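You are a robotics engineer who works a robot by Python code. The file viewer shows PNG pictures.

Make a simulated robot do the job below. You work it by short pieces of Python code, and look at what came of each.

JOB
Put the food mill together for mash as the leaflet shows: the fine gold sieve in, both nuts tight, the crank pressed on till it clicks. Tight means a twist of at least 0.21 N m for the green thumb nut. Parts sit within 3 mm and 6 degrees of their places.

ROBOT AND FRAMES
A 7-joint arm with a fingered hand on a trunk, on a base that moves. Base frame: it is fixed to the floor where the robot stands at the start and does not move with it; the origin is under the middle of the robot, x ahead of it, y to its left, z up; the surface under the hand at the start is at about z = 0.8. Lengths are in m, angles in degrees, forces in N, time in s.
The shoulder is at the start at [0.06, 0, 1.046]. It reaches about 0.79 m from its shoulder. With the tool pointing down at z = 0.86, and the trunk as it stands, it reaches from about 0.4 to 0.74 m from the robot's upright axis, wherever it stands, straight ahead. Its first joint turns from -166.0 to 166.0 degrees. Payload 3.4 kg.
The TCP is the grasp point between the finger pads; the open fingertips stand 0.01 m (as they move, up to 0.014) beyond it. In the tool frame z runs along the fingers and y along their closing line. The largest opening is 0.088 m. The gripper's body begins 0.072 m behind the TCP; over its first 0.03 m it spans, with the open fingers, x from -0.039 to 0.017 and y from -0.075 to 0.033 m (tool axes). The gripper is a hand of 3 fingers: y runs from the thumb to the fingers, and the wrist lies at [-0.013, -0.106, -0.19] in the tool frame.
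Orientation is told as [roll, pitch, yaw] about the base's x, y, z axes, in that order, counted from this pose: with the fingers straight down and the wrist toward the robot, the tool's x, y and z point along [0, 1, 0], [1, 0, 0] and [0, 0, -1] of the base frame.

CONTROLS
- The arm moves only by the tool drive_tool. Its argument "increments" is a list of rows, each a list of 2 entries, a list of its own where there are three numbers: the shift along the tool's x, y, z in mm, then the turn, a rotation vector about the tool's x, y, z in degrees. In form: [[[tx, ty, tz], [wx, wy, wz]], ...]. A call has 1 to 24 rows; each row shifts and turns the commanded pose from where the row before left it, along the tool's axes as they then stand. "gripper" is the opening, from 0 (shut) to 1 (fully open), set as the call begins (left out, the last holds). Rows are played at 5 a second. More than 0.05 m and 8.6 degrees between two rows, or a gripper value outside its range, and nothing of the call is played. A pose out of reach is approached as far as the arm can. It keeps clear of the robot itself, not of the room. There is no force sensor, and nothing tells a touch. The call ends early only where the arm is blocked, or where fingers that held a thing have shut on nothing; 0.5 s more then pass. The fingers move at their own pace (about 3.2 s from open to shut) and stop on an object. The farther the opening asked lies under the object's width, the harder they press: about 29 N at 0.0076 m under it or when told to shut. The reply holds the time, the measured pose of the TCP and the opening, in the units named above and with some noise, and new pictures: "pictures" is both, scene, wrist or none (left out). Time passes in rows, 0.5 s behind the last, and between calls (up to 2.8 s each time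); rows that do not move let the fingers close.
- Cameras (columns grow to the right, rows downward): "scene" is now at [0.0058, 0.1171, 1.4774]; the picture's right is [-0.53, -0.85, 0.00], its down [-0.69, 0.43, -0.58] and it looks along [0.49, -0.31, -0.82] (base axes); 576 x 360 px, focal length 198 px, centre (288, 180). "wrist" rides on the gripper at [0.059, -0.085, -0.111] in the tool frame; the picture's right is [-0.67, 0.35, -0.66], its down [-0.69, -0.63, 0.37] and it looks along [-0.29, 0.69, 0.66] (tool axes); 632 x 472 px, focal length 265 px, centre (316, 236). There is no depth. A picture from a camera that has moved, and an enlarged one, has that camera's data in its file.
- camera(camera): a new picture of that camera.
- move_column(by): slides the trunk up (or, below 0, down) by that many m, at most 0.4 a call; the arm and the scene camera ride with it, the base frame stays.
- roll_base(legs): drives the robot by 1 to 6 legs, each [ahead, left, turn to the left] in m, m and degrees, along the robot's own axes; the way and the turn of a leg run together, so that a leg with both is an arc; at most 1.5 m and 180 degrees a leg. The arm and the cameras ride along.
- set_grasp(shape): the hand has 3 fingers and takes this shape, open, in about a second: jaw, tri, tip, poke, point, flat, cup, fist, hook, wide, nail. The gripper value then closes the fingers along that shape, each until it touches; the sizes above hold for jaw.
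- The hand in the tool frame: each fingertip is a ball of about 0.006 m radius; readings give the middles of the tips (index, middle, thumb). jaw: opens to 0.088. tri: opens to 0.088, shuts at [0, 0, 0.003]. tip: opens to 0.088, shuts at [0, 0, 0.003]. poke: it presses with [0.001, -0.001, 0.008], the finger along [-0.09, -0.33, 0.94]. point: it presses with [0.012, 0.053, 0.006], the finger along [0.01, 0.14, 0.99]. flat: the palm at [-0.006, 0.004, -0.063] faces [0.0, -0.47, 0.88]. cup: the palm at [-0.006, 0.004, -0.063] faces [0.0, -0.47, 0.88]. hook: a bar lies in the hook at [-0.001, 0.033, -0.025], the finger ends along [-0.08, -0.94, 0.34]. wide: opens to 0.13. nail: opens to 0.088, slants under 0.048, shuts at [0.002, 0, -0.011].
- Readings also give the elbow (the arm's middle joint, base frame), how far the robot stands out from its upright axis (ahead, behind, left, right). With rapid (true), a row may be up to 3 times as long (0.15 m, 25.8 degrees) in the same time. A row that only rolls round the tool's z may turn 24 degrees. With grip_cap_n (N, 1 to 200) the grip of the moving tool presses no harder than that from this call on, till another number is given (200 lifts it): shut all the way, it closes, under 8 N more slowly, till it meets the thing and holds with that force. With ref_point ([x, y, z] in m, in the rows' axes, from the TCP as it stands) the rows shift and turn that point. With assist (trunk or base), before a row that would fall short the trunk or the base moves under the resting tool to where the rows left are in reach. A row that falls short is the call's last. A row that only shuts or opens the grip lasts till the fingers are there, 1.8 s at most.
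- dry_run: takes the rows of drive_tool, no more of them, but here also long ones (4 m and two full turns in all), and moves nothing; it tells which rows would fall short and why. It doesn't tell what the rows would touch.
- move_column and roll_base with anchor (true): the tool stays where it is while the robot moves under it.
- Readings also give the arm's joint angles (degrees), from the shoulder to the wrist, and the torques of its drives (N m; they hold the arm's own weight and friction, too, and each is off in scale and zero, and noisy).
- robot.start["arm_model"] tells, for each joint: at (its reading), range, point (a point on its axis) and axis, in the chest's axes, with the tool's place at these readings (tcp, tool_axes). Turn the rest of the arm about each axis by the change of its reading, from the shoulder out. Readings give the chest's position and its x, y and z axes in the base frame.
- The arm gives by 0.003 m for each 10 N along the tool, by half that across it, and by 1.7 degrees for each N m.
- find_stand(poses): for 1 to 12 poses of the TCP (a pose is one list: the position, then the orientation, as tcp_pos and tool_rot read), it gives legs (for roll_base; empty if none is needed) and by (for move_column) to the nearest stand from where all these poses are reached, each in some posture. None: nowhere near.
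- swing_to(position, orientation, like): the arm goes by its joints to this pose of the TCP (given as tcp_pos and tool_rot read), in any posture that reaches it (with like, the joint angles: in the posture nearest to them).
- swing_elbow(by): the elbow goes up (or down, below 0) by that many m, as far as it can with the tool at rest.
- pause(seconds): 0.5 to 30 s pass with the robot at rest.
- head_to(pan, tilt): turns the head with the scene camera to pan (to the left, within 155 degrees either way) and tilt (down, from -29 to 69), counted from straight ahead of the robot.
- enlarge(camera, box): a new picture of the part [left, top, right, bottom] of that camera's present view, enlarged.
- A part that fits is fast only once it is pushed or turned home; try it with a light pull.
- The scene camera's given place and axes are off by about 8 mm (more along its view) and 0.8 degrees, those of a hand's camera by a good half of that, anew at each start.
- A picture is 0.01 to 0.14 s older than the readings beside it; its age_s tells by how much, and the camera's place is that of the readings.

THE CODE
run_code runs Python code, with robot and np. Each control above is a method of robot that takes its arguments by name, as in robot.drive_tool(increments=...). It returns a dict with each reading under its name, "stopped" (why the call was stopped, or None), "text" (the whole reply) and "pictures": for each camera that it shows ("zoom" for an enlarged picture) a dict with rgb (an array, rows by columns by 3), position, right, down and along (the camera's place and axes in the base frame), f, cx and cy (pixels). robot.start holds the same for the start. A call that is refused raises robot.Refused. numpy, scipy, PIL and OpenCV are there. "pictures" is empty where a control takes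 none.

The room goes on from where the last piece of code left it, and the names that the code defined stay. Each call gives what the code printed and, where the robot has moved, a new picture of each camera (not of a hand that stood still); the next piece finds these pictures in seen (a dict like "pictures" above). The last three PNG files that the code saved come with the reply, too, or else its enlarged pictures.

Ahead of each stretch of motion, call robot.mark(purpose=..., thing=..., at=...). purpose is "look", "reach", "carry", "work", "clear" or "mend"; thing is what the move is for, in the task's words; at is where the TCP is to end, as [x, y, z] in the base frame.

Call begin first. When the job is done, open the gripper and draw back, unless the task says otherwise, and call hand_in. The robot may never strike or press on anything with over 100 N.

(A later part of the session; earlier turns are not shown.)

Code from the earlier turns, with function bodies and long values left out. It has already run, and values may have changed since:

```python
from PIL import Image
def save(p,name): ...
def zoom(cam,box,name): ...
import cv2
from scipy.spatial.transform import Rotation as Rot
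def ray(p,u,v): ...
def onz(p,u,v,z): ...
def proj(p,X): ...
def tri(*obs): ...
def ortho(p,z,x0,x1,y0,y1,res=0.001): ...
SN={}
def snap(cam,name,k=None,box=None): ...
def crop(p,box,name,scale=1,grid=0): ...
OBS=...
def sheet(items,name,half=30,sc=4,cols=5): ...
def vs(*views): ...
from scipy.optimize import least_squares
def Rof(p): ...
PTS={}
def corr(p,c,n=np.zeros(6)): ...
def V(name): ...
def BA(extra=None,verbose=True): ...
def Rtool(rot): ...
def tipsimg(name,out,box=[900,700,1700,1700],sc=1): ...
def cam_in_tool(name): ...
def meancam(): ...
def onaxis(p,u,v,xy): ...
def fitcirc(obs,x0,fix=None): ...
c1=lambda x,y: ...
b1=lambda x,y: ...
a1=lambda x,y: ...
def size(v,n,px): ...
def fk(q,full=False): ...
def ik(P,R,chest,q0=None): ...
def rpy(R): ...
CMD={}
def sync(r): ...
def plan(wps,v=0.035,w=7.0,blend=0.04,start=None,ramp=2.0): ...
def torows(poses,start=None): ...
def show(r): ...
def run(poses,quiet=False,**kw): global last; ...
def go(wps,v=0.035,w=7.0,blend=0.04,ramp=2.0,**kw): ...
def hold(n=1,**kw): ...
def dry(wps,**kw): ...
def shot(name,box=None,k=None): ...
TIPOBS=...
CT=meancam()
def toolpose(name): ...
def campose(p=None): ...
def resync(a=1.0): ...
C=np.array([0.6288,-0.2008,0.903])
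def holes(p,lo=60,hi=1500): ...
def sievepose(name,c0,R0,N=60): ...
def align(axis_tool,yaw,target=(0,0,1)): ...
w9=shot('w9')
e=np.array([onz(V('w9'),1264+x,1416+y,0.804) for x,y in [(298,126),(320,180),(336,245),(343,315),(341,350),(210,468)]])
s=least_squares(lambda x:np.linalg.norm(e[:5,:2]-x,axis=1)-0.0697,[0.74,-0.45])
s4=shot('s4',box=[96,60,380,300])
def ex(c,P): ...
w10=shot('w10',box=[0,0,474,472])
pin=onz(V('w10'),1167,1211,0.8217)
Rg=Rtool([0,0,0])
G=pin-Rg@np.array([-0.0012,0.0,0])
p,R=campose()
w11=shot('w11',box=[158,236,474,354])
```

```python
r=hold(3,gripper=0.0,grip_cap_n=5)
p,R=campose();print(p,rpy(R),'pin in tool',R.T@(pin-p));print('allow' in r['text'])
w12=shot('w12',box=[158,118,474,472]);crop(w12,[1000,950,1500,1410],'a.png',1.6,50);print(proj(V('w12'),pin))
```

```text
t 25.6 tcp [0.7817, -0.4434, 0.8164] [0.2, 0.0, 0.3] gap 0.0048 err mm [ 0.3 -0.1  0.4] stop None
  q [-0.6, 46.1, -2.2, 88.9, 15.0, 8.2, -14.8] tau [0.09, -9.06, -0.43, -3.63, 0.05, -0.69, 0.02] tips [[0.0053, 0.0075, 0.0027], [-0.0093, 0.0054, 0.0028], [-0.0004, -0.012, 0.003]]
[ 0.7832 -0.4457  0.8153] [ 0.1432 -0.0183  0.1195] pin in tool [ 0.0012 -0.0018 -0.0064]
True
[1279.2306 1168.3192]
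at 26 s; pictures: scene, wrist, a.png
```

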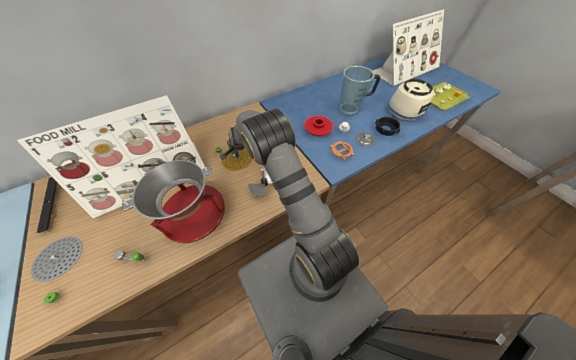

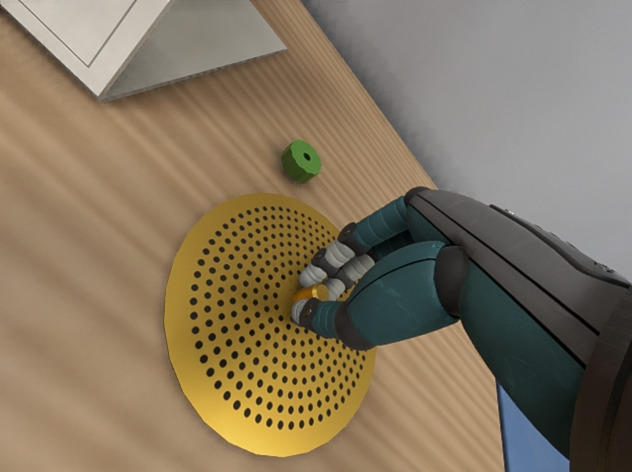

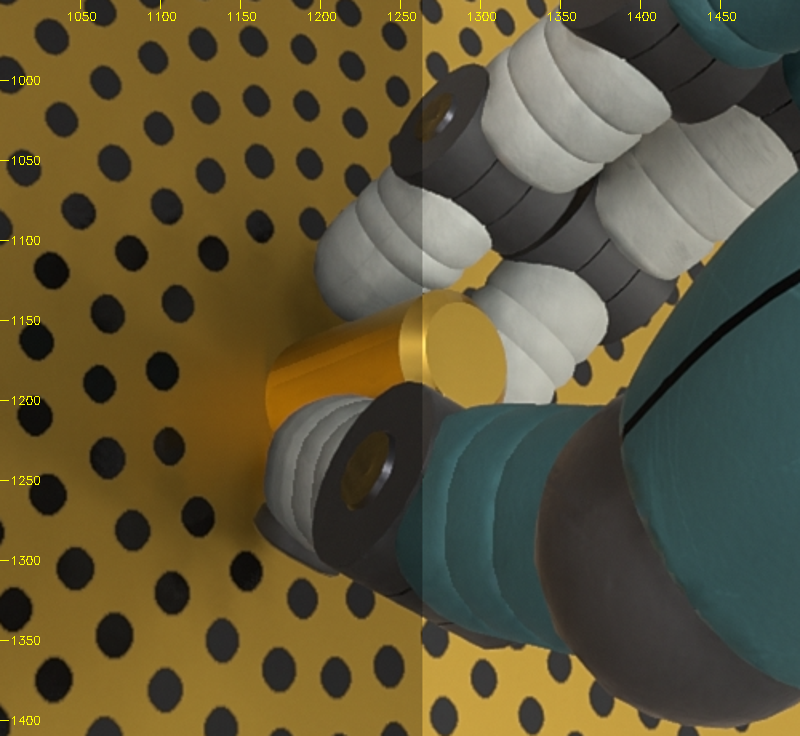

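```python
def blob(name,uv,half=25,thr=None):
    im=SN[name]['rgb'];x0,y0=int(uv[0])-half,int(uv[1])-half;g=im[y0:y0+2*half,x0:x0+2*half,1].astype(float)
    thr=thr or (np.percentile(g,3)+np.percentile(g,75))/2
    n,lab,st,cen=cv2.connectedComponentsWithStats((g<thr).astype(np.uint8));i=1+np.argmax(st[1:,4]/(1+np.linalg.norm(cen[1:]-half,axis=1)))
    return tuple(cen[i]+0.5+[x0,y0])
for n in('w7','w8','w10','w12'):
    u=proj(V(n),PTS['nut2']);print(n,u,np.array(blob(n,u,30))-u)
robot.mark(purpose='carry',thing='fine gold sieve',at=[0.628,-0.2,0.92])
r=go([(CMD['p']+[0,0,0.02],None)],v=0.008)
print(campose()[0])
last=robot.pause(seconds=1.5);show(last);print(campose()[0])
w13=shot('w13',box=[158,118,474,472]);u=proj(V('w13'),PTS['nut2']);print(np.array(blob('w13',u,30))-u)
a=crop(w12,[640,700,1600,1850],None,0.7,100);b=crop(w13,[640,700,1600,1850],None,0.7,100);Image.fromarray(np.hstack([a,b])).save('a.png')
```

```text
w7 [1163.8326  491.1344] [2.8006 3.9341]
w8 [1005.6071  676.0058] [-2.093  -3.0258]
w10 [1135.3905  730.8178] [0.1378 1.4958]
w12 [1218.4591  619.6609] [9.4877 7.2139]
t 27.2 tcp [0.7819, -0.4436, 0.8361] [0.2, 0.0, 0.3] gap 0.0036 err mm [ 0.5 -0.3  0.1] stop None
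  q [-1.6, 43.4, -3.4, 89.4, 14.8, 10.5, -14.0] tau [-0.29, -9.76, -0.53, -4.14, 0.09, -0.66, 0.05] tips [[0.0053, 0.0075, 0.0027], [-0.0093, 0.0054, 0.0028], [0.0002, -0.0114, 0.0035]]
[ 0.7822 -0.4429  0.836 ]
t 28.7 tcp [0.782, -0.4436, 0.8362] [0.2, 0.0, 0.3] gap 0.0036 err mm [ 0.6 -0.3  0.2] stop None
  q [-1.6, 43.4, -3.4, 89.4, 14.8, 10.5, -14.0] tau [-0.01, -9.5, -0.37, -3.94, 0.09, -0.76, 0.03] tips [[0.0053, 0.0075, 0.0027], [-0.0105, 0.0065, 0.0035], [0.0002, -0.0114, 0.0035]]
[ 0.7822 -0.4429  0.8361]
[ 0.6721 -3.6069]
at 29 s; pictures: scene, wrist, a.png
```

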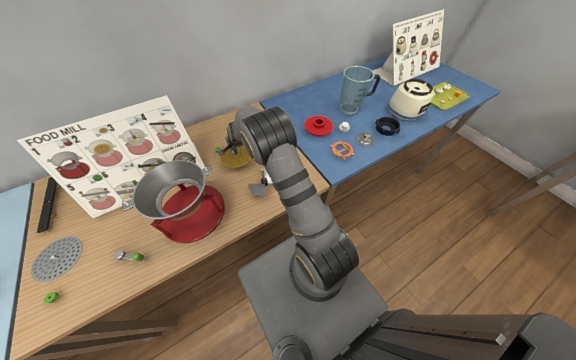

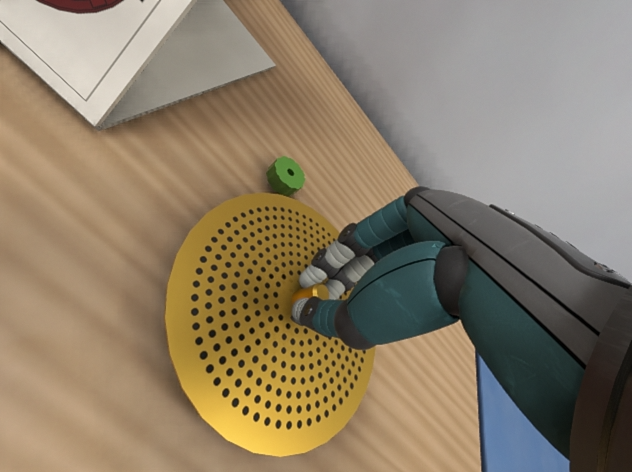

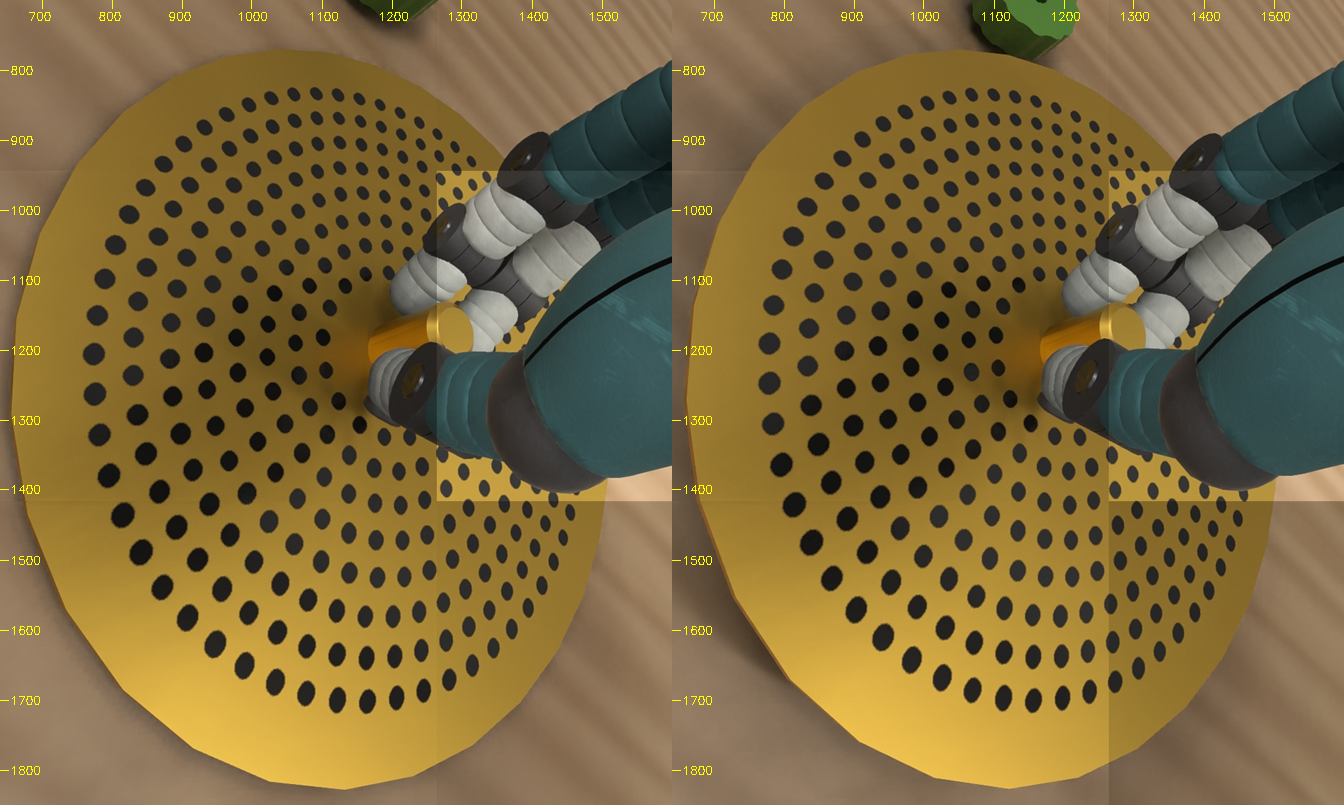

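```python
def sieve_search(name):
    p,R=toolpose(name);best=None
    for yaw in np.arange(-180,180,3):
        a=sievepose(name,p+R@np.array([0,-0.0008,0.012]),Rot.from_euler('z',yaw,degrees=True).as_matrix(),N=1)
        if best is None or a[2]<best[2]:best=a
        if a[2]<0.6:break
    return best
c,Rs,e=sieve_search('w13');p,R=toolpose('w13');sv_c,sv_R=R.T@(c-p),R.T@Rs;print(sv_c,Rs[:,2],e)
assert e<1
Rp=align(sv_R[:,2],18);print(rpy(Rp))
T=np.array([C[0],C[1],0.907])-Rp@sv_c
r=go([((0.775,-0.435,1.05),None),((T[0],T[1],1.05),Rp),((T[0],T[1],0.975),None)],v=0.03,blend=0.05,ramp=3)
p,R=campose();print(p,rpy(R),CMD['p'])
w14=shot('w14',box=[0,0,474,472]);crop(w14,[0,0,1896,1888],'a.png',0.6,200)
p,R=toolpose('w14');c,Rs,e=sievepose('w14',p+R@sv_c,R@sv_R);print('sieve',c,'in tool',R.T@(c-p),'normal',Rs[:,2],e)
sheet([('w14',n,tuple(proj(V('w14'),PTS[n]))) for n in('studL','studR')],'b.png',half=60,cols=2)
```

```text
[-0.0001 -0.0019  0.0118] [ 0.0108 -0.0107  0.9999] 0.16274809367566195
[-0.4558 -0.6825 18.0027]
t 33.5 tcp [0.6293, -0.1996, 0.9757] [-0.5, -0.9, 18.2] gap 0.0029 err mm [-0.5  0.4  0.7] stop None
  q [-38.2, 11.7, -5.3, 109.0, -21.1, 24.0, 31.5] tau [-0.45, -6.18, -0.55, -4.15, -0.22, -0.83, 0.06] tips [[0.0053, 0.0075, 0.0027], [-0.0105, 0.0065, 0.0035], [0.0002, -0.0114, 0.0035]]
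[ 0.6307 -0.1997  0.9752] [-0.5188 -0.7709 18.1929] [ 0.6298 -0.2     0.975 ]
sieve [ 0.6291 -0.2005  0.9633] in tool [-0.0001 -0.0019  0.0119] normal [ 0.0029 -0.0003  1.    ] 0.16283191951280673
at 34 s; pictures: scene, wrist, a.png, b.png
```

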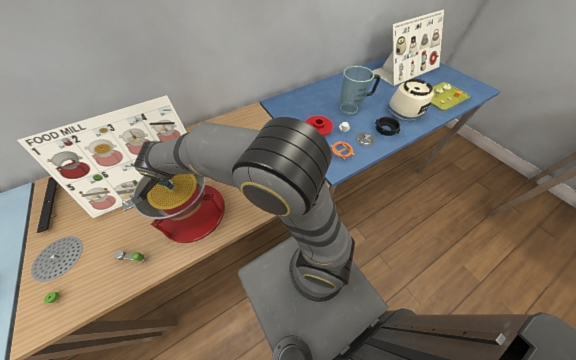

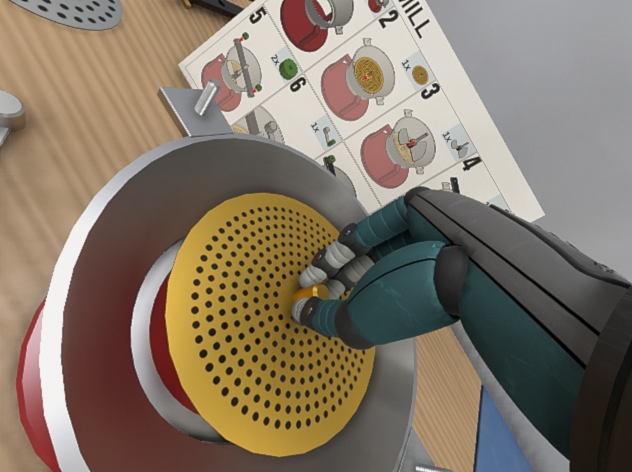

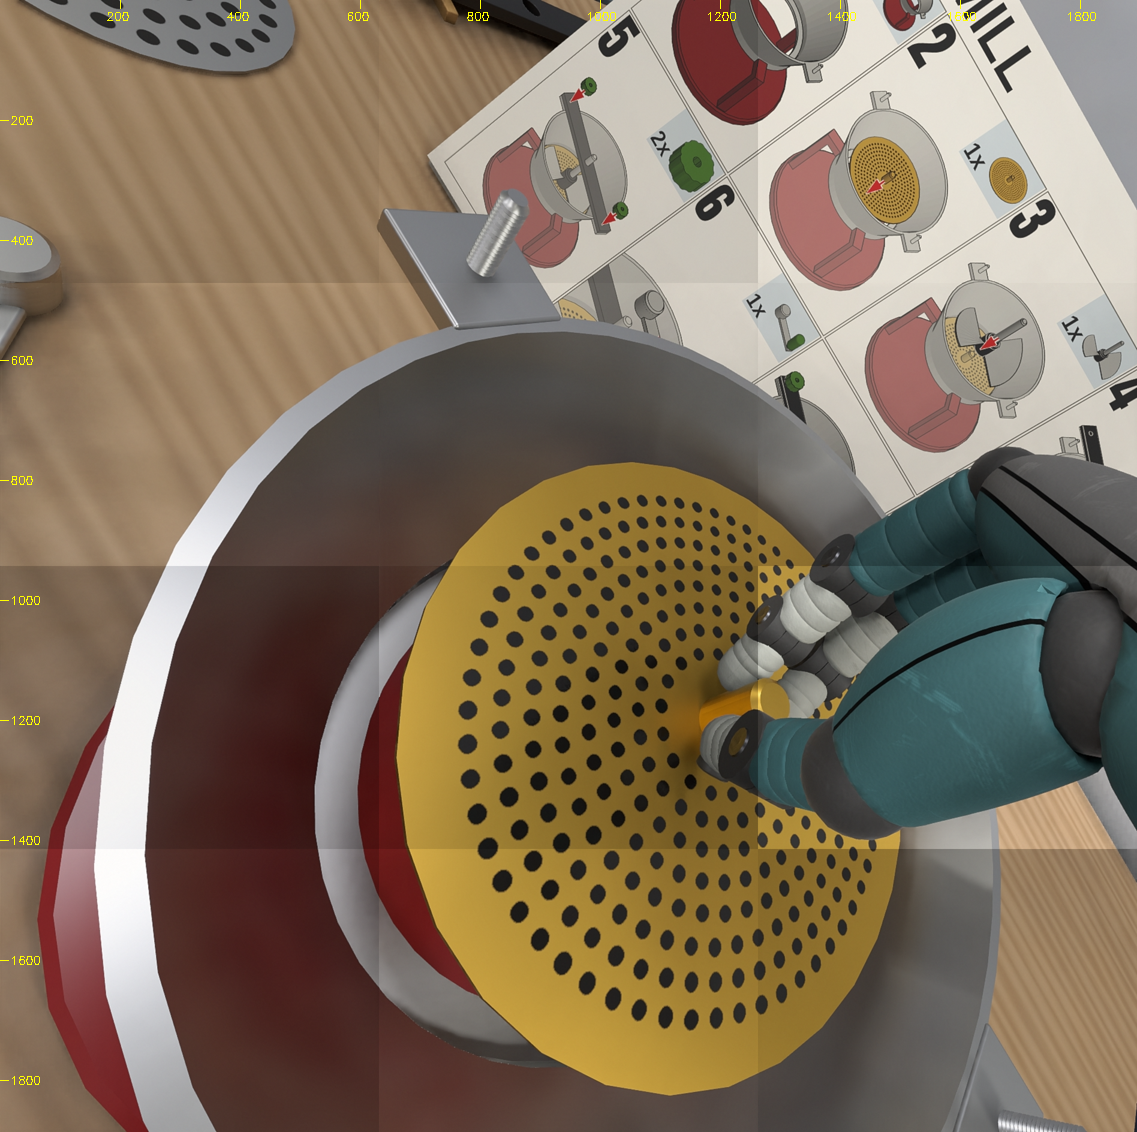

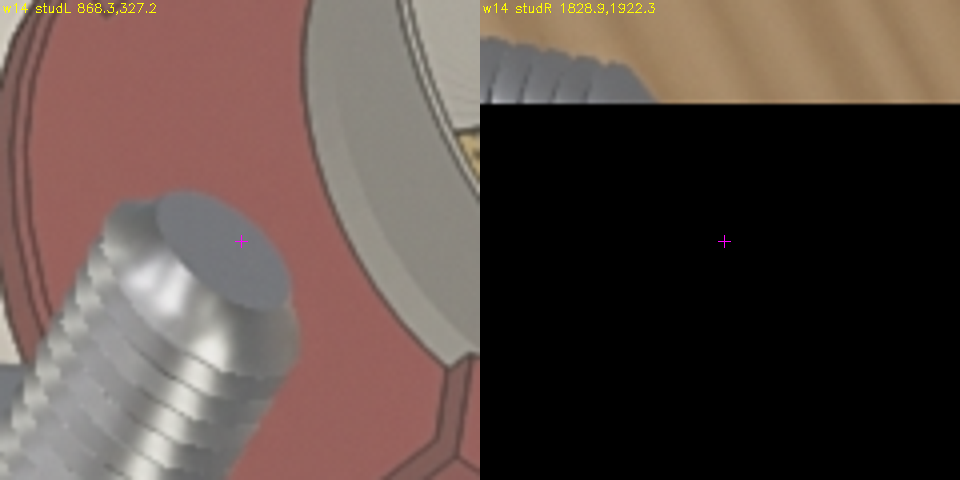

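```python
x,e=fitcirc({'w9':[(563,1386),(871,1714),(1179,1371),(886,1040)]},[C[0],C[1],0.9,0.06],fix=[0,1]);print(x,e);zs=x[2]
print(fitcirc({'w9':[(497,1386),(857,1799),(1241,1371),(886,977)]},[C[0],C[1],0.9,0.07],fix=[0,1]))
print(fitcirc({'w9':[(275,1437),(886,688),(490,850)]},[C[0],C[1],0.97,0.1],fix=[0,1]))
assert 0.899<zs<0.908
T=np.array([CMD['p'][0]-0.0006,CMD['p'][1]-0.0003,zs+0.0035+0.0119])
r=go([(T,None)],v=0.012,ramp=3)
w15=shot('w15',box=[0,0,474,472]);crop(w15,[400,500,1896,1888],'a.png',0.8,200)
p,R=toolpose('w15');c,Rs,e=sievepose('w15',p+R@sv_c,R@sv_R);print('sieve',c,'in tool',R.T@(c-p),'normal',Rs[:,2],e)
```

```text
[ 0.6282 -0.2007  0.9039  0.0609] [ 0.1 -0.2 -0.1  0.2  0.   0. ]
(array([ 0.6282, -0.2007,  0.9136,  0.0711]), array([-0. , -0.1, -0.2,  0.3,  0. ,  0. ]))
(array([ 0.6282, -0.2007,  0.9753,  0.0982]), array([-0. , -0. ,  0.1,  0. ,  0. ]))
t 35.5 tcp [0.6294, -0.1993, 0.9187] [-0.4, -1.0, 18.2] gap 0.0019 err mm [ 0.2  1.  -0.6] stop None
  q [-42.6, 17.8, -10.1, 112.8, -28.0, 14.6, 40.5] tau [0.77, -5.42, -1.71, -2.6, -0.34, 0.18, -0.02] tips [[0.0054, 0.0066, 0.0044], [-0.0105, 0.0056, 0.0023], [-0.0012, -0.0122, 0.0035]]
sieve [ 0.6276 -0.1995  0.9085] in tool [-0.0004 -0.0024  0.0113] normal [ 0.0024 -0.0003  1.    ] 0.1504602511135814
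at 36 s; pictures: scene, wrist, a.png
```

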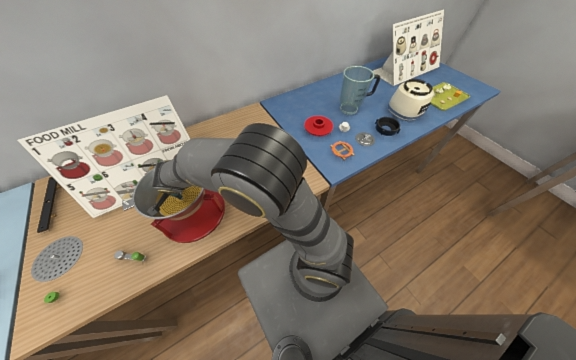

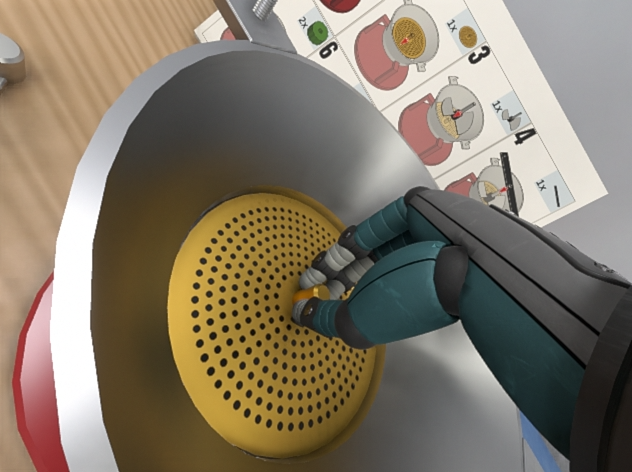

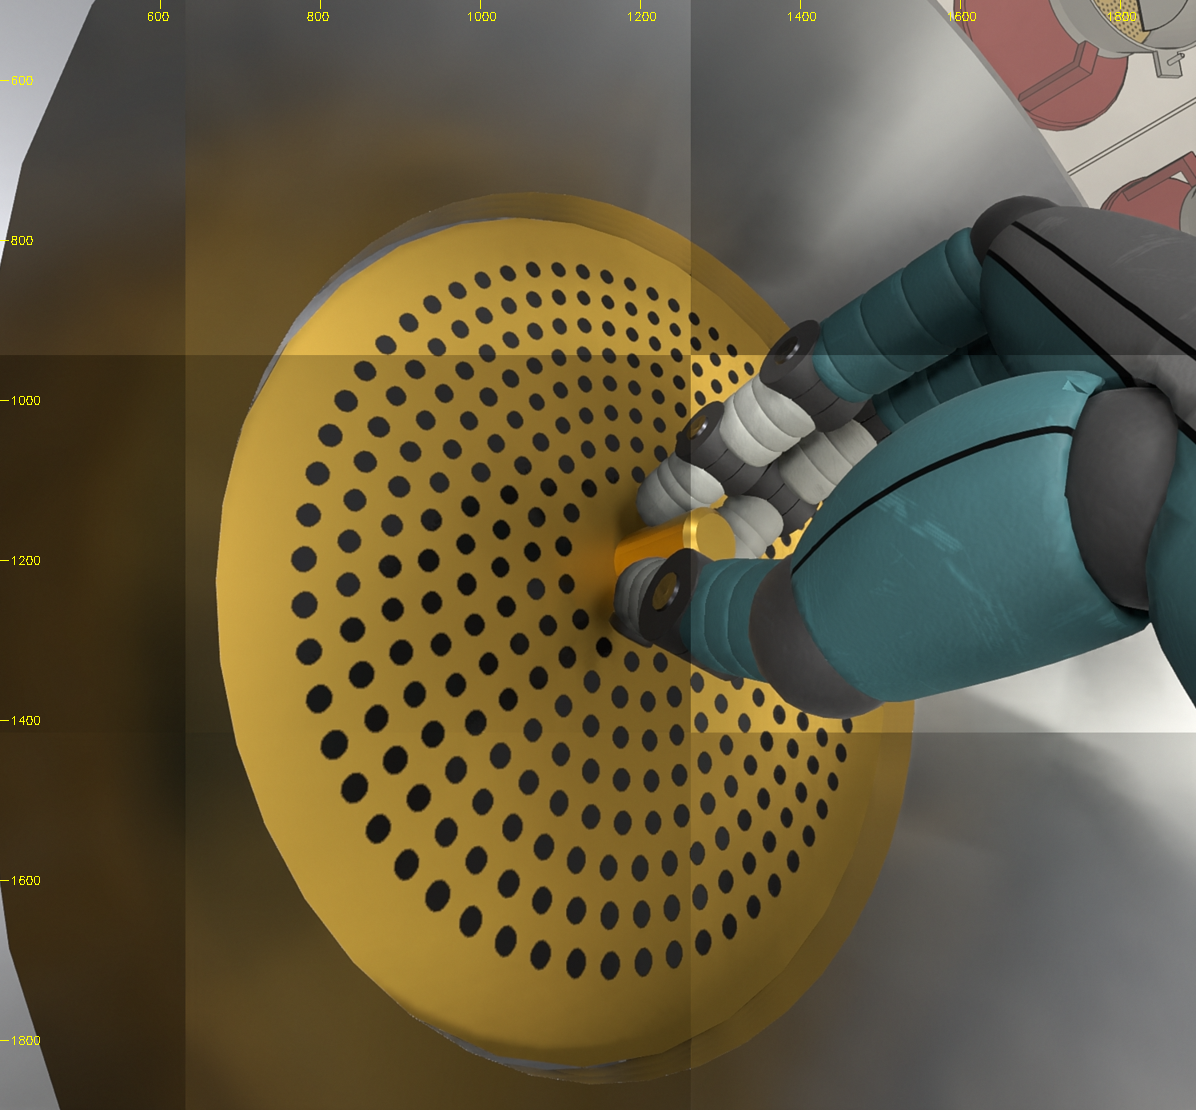

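```python
robot.mark(purpose='clear',thing='fine gold sieve',at=[0.629,-0.2,1.04])
r=hold(1,gripper=0.3)
w16=shot('w16',box=[0,0,474,472])
Rg=Rtool([0,0,18]);G=PTS['shaft']-Rg@np.array([-0.0012,-0.001,0]);G[2]=0.877
robot.mark(purpose='reach',thing='paddle',at=G.round(3).tolist())
wp=[((0.629,-0.2,1.05),None),((G[0],G[1],1.05),Rg),((G[0],G[1],0.925),None)]
dry(wp+[(G,None)])
r=go(wp,blend=0.06)
w17=shot('w17',box=[0,0,474,472]);s5=shot('s5',box=[96,120,380,300])
print(campose()[0])
OBS['w17']={n:tuple(proj(V('w17'),PTS[n])) for n in('shaft','nut2')}
sheet(vs('w17'),'b.png',half=70,sc=3,cols=2)
crop(s5,[700,900,1400,1400],'c.png',1.6,50)
crop(w16,[1000,950,1500,1410],'a.png',1.6,50)
```

```text
t 37.1 tcp [0.6292, -0.2007, 0.9187] [-0.4, -0.9, 18.2] gap 0.0263 err mm [ 0.  -0.4 -0.6] stop None
  q [-42.6, 17.9, -10.2, 112.9, -28.1, 14.5, 40.6] tau [-0.01, -6.44, -0.5, -3.68, -0.06, -0.5, 0.03] tips [[0.0043, 0.0192, 0.0029], [-0.0095, 0.019, 0.0035], [-0.0006, -0.0206, 0.0024]]
every row is in reach
fingertips at the last pose, as now bent (base frame): [[0.613, -0.47, 0.873], [0.618, -0.485, 0.872], [0.578, -0.487, 0.874]]
t 42.0 tcp [0.5965, -0.4805, 0.9233] [-0.2, -0.4, 17.9] gap 0.0267 err mm [ 0.   0.1 -1.7] stop None
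  q [-37.9, 2.9, -53.7, 132.4, 60.6, 25.0, -84.8] tau [-0.04, -2.63, -0.18, -3.5, 0.35, -0.06, 0.0] tips [[0.0043, 0.0192, 0.0029], [-0.0095, 0.019, 0.0035], [-0.0006, -0.0206, 0.0024]]
[ 0.5973 -0.4803  0.924 ]
at 42 s; pictures: scene, wrist, b.png, c.png, a.png
```

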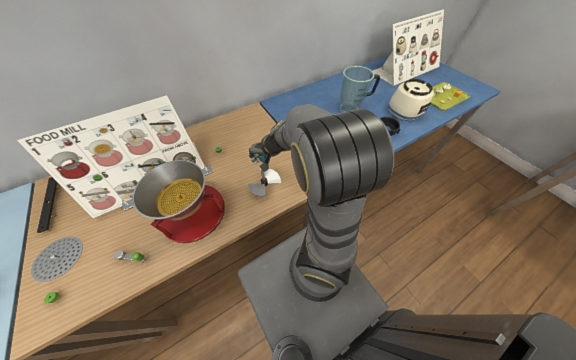

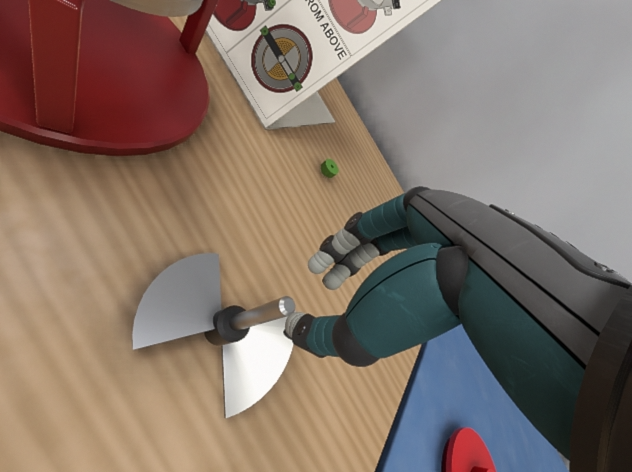

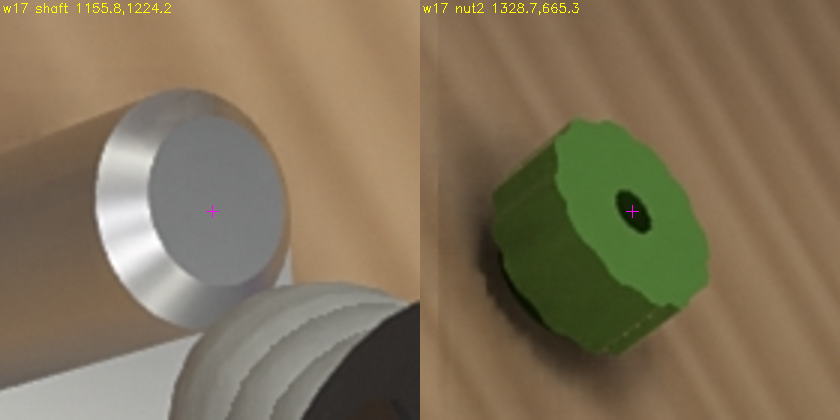

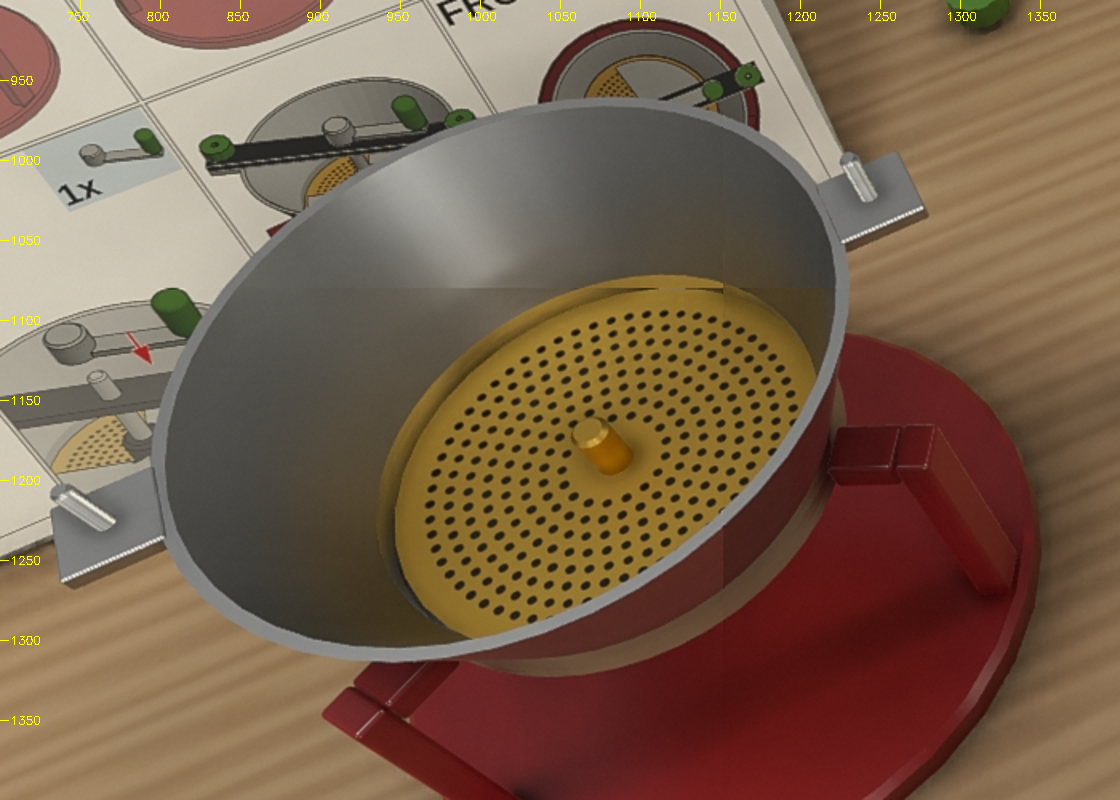

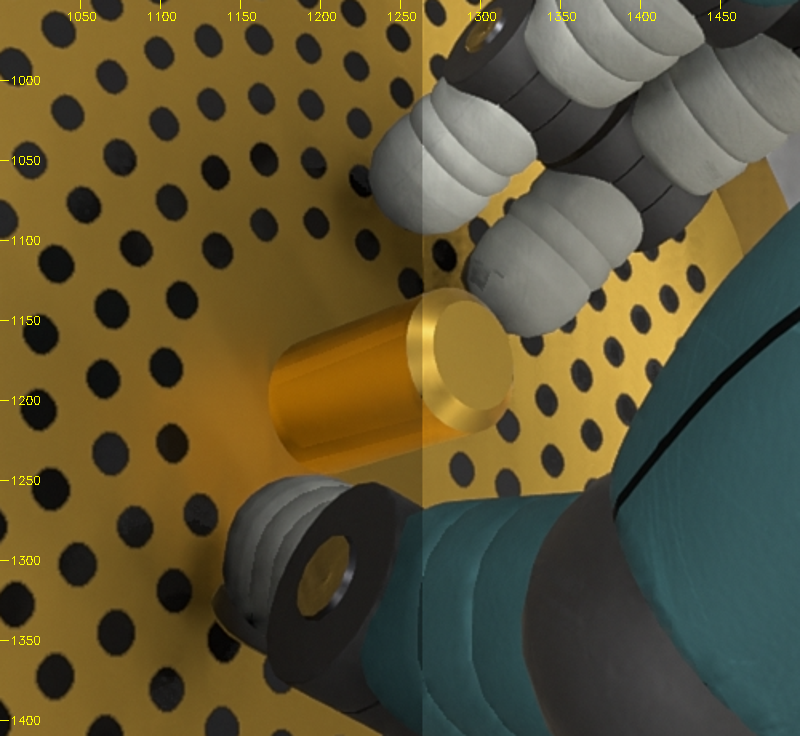

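```python
OBS['w17']=dict(shaft=(1157,1220.7),nut2=(1329,665.5));OBS['w16']=dict(mpin=(1295.5,1171));OBS['s5']=dict(mpin=(1068,1169.5),studR=(1230.8,999),studL=(736,1206.7))
OBS['w14']=dict(studL=(864,329.5));OBS['w10']=dict(nut2=blob('w10',proj(V('w10'),PTS['nut2']),30))
print(tri((V('w16'),1295.5,1171),(V('s5'),1068,1169.5)),onz(V('s5'),1068,1169.5,0.925),onz(V('w16'),1295.5,1171,0.925))
r=go([(G,None)],v=0.02,gripper=0.25)
w18=shot('w18',box=[158,118,474,472])
u=proj(V('w18'),PTS['shaft']);print(u)
r=hold(2,gripper=0.0,grip_cap_n=5)
w19=shot('w19',box=[158,118,474,472])
a=crop(w18,[640,800,1600,1750],None,0.7,100);b=crop(w19,[640,800,1600,1750],None,0.7,100);Image.fromarray(np.hstack([a,b])).save('a.png')
crop(w17,[500,950,1300,1750],'b.png',1.25,50)
```

```text
(array([ 0.6278, -0.2016,  0.9268]), [0.0007, 0.0007]) [ 0.6285 -0.2014  0.925 ] [ 0.6305 -0.2023  0.925 ]
t 43.5 tcp [0.5968, -0.4814, 0.8772] [-0.2, -0.4, 17.9] gap 0.0214 err mm [ 0.3 -0.8  0.2] stop None
  q [-31.1, 14.3, -48.2, 134.0, 87.5, 28.8, -109.1] tau [0.45, -3.76, -0.95, -3.19, 0.39, 0.42, 0.0] tips [[0.0055, 0.0173, 0.0032], [-0.0099, 0.0171, 0.0018], [-0.0001, -0.0178, 0.0026]]
[1387.7595 1156.2648]
t 45.2 tcp [0.5978, -0.4813, 0.878] [-0.2, -0.4, 17.9] gap 0.0038 err mm [ 1.3 -0.7  1. ] stop None
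  q [-31.1, 14.5, -48.2, 133.9, 87.6, 28.9, -109.2] tau [0.29, -3.82, -1.1, -3.1, 0.42, 0.35, -0.01] tips [[0.0051, 0.0081, 0.004], [-0.0098, 0.0052, 0.0024], [-0.0002, -0.0109, 0.0034]]
at 45 s; pictures: scene, wrist, a.png, b.png
```

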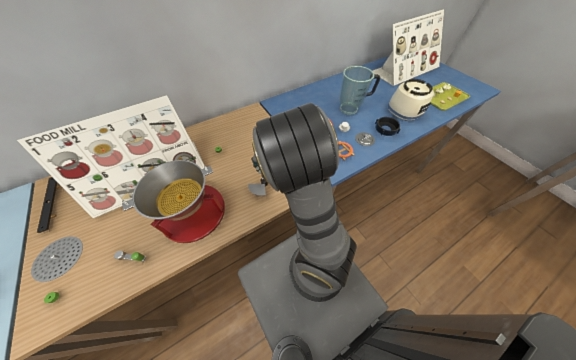

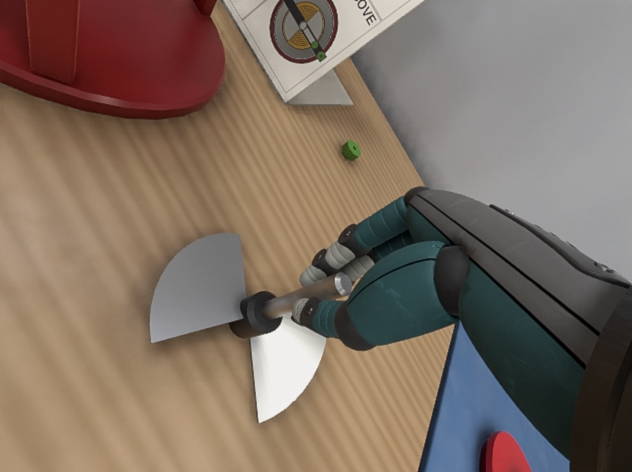

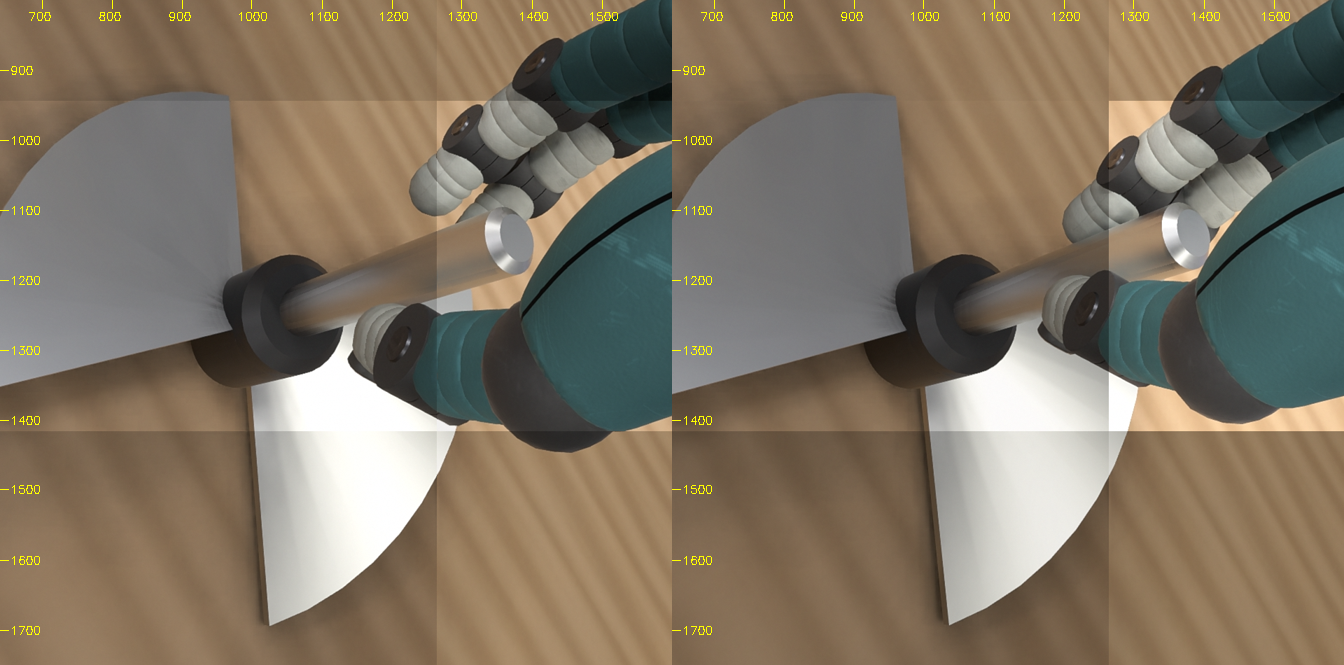

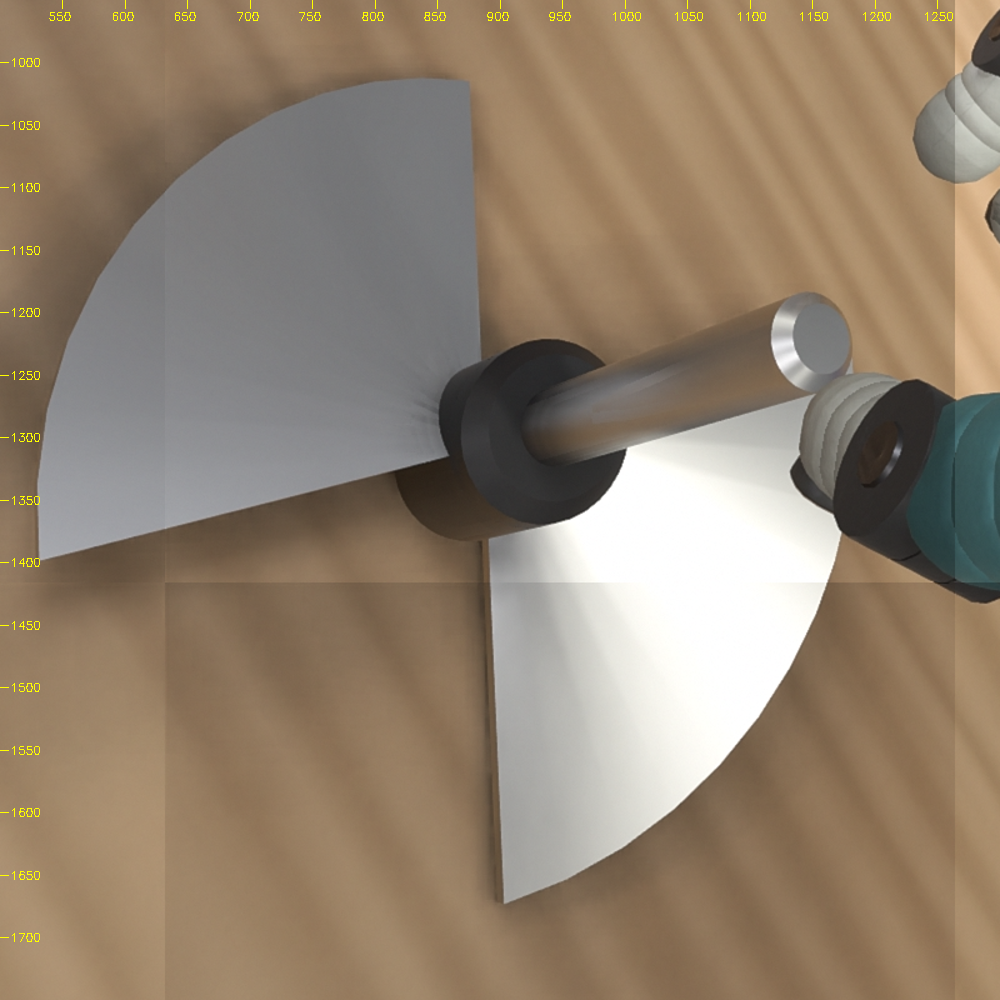

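```python
def leaf(name,u0,u1,v0,v1,res=0.0002):
    o=PTS['ltl'];a=PTS['ltr']-o;b=PTS['lbl']-o
    us=np.arange(u0,u1,res/np.linalg.norm(a));vv=np.arange(v0,v1,res/np.linalg.norm(b))
    X=o+us[None,:,None]*a+vv[:,None,None]*b;uv=proj(V(name),X).astype(np.float32)
    return cv2.remap(SN[name]['rgb'],uv[...,0]-0.5,uv[...,1]-0.5,cv2.INTER_CUBIC)
Image.fromarray(leaf('w17',0.5,1,0.55,1,0.0002)).save('a.png')
Image.fromarray(leaf('w14',0,1,0.1,1,0.0003)).save('b.png')
Image.fromarray(leaf('s2',0,1,0.1,1,0.0003)).save('c.png')
```

```text
at 45 s; pictures: a.png, b.png, c.png
```

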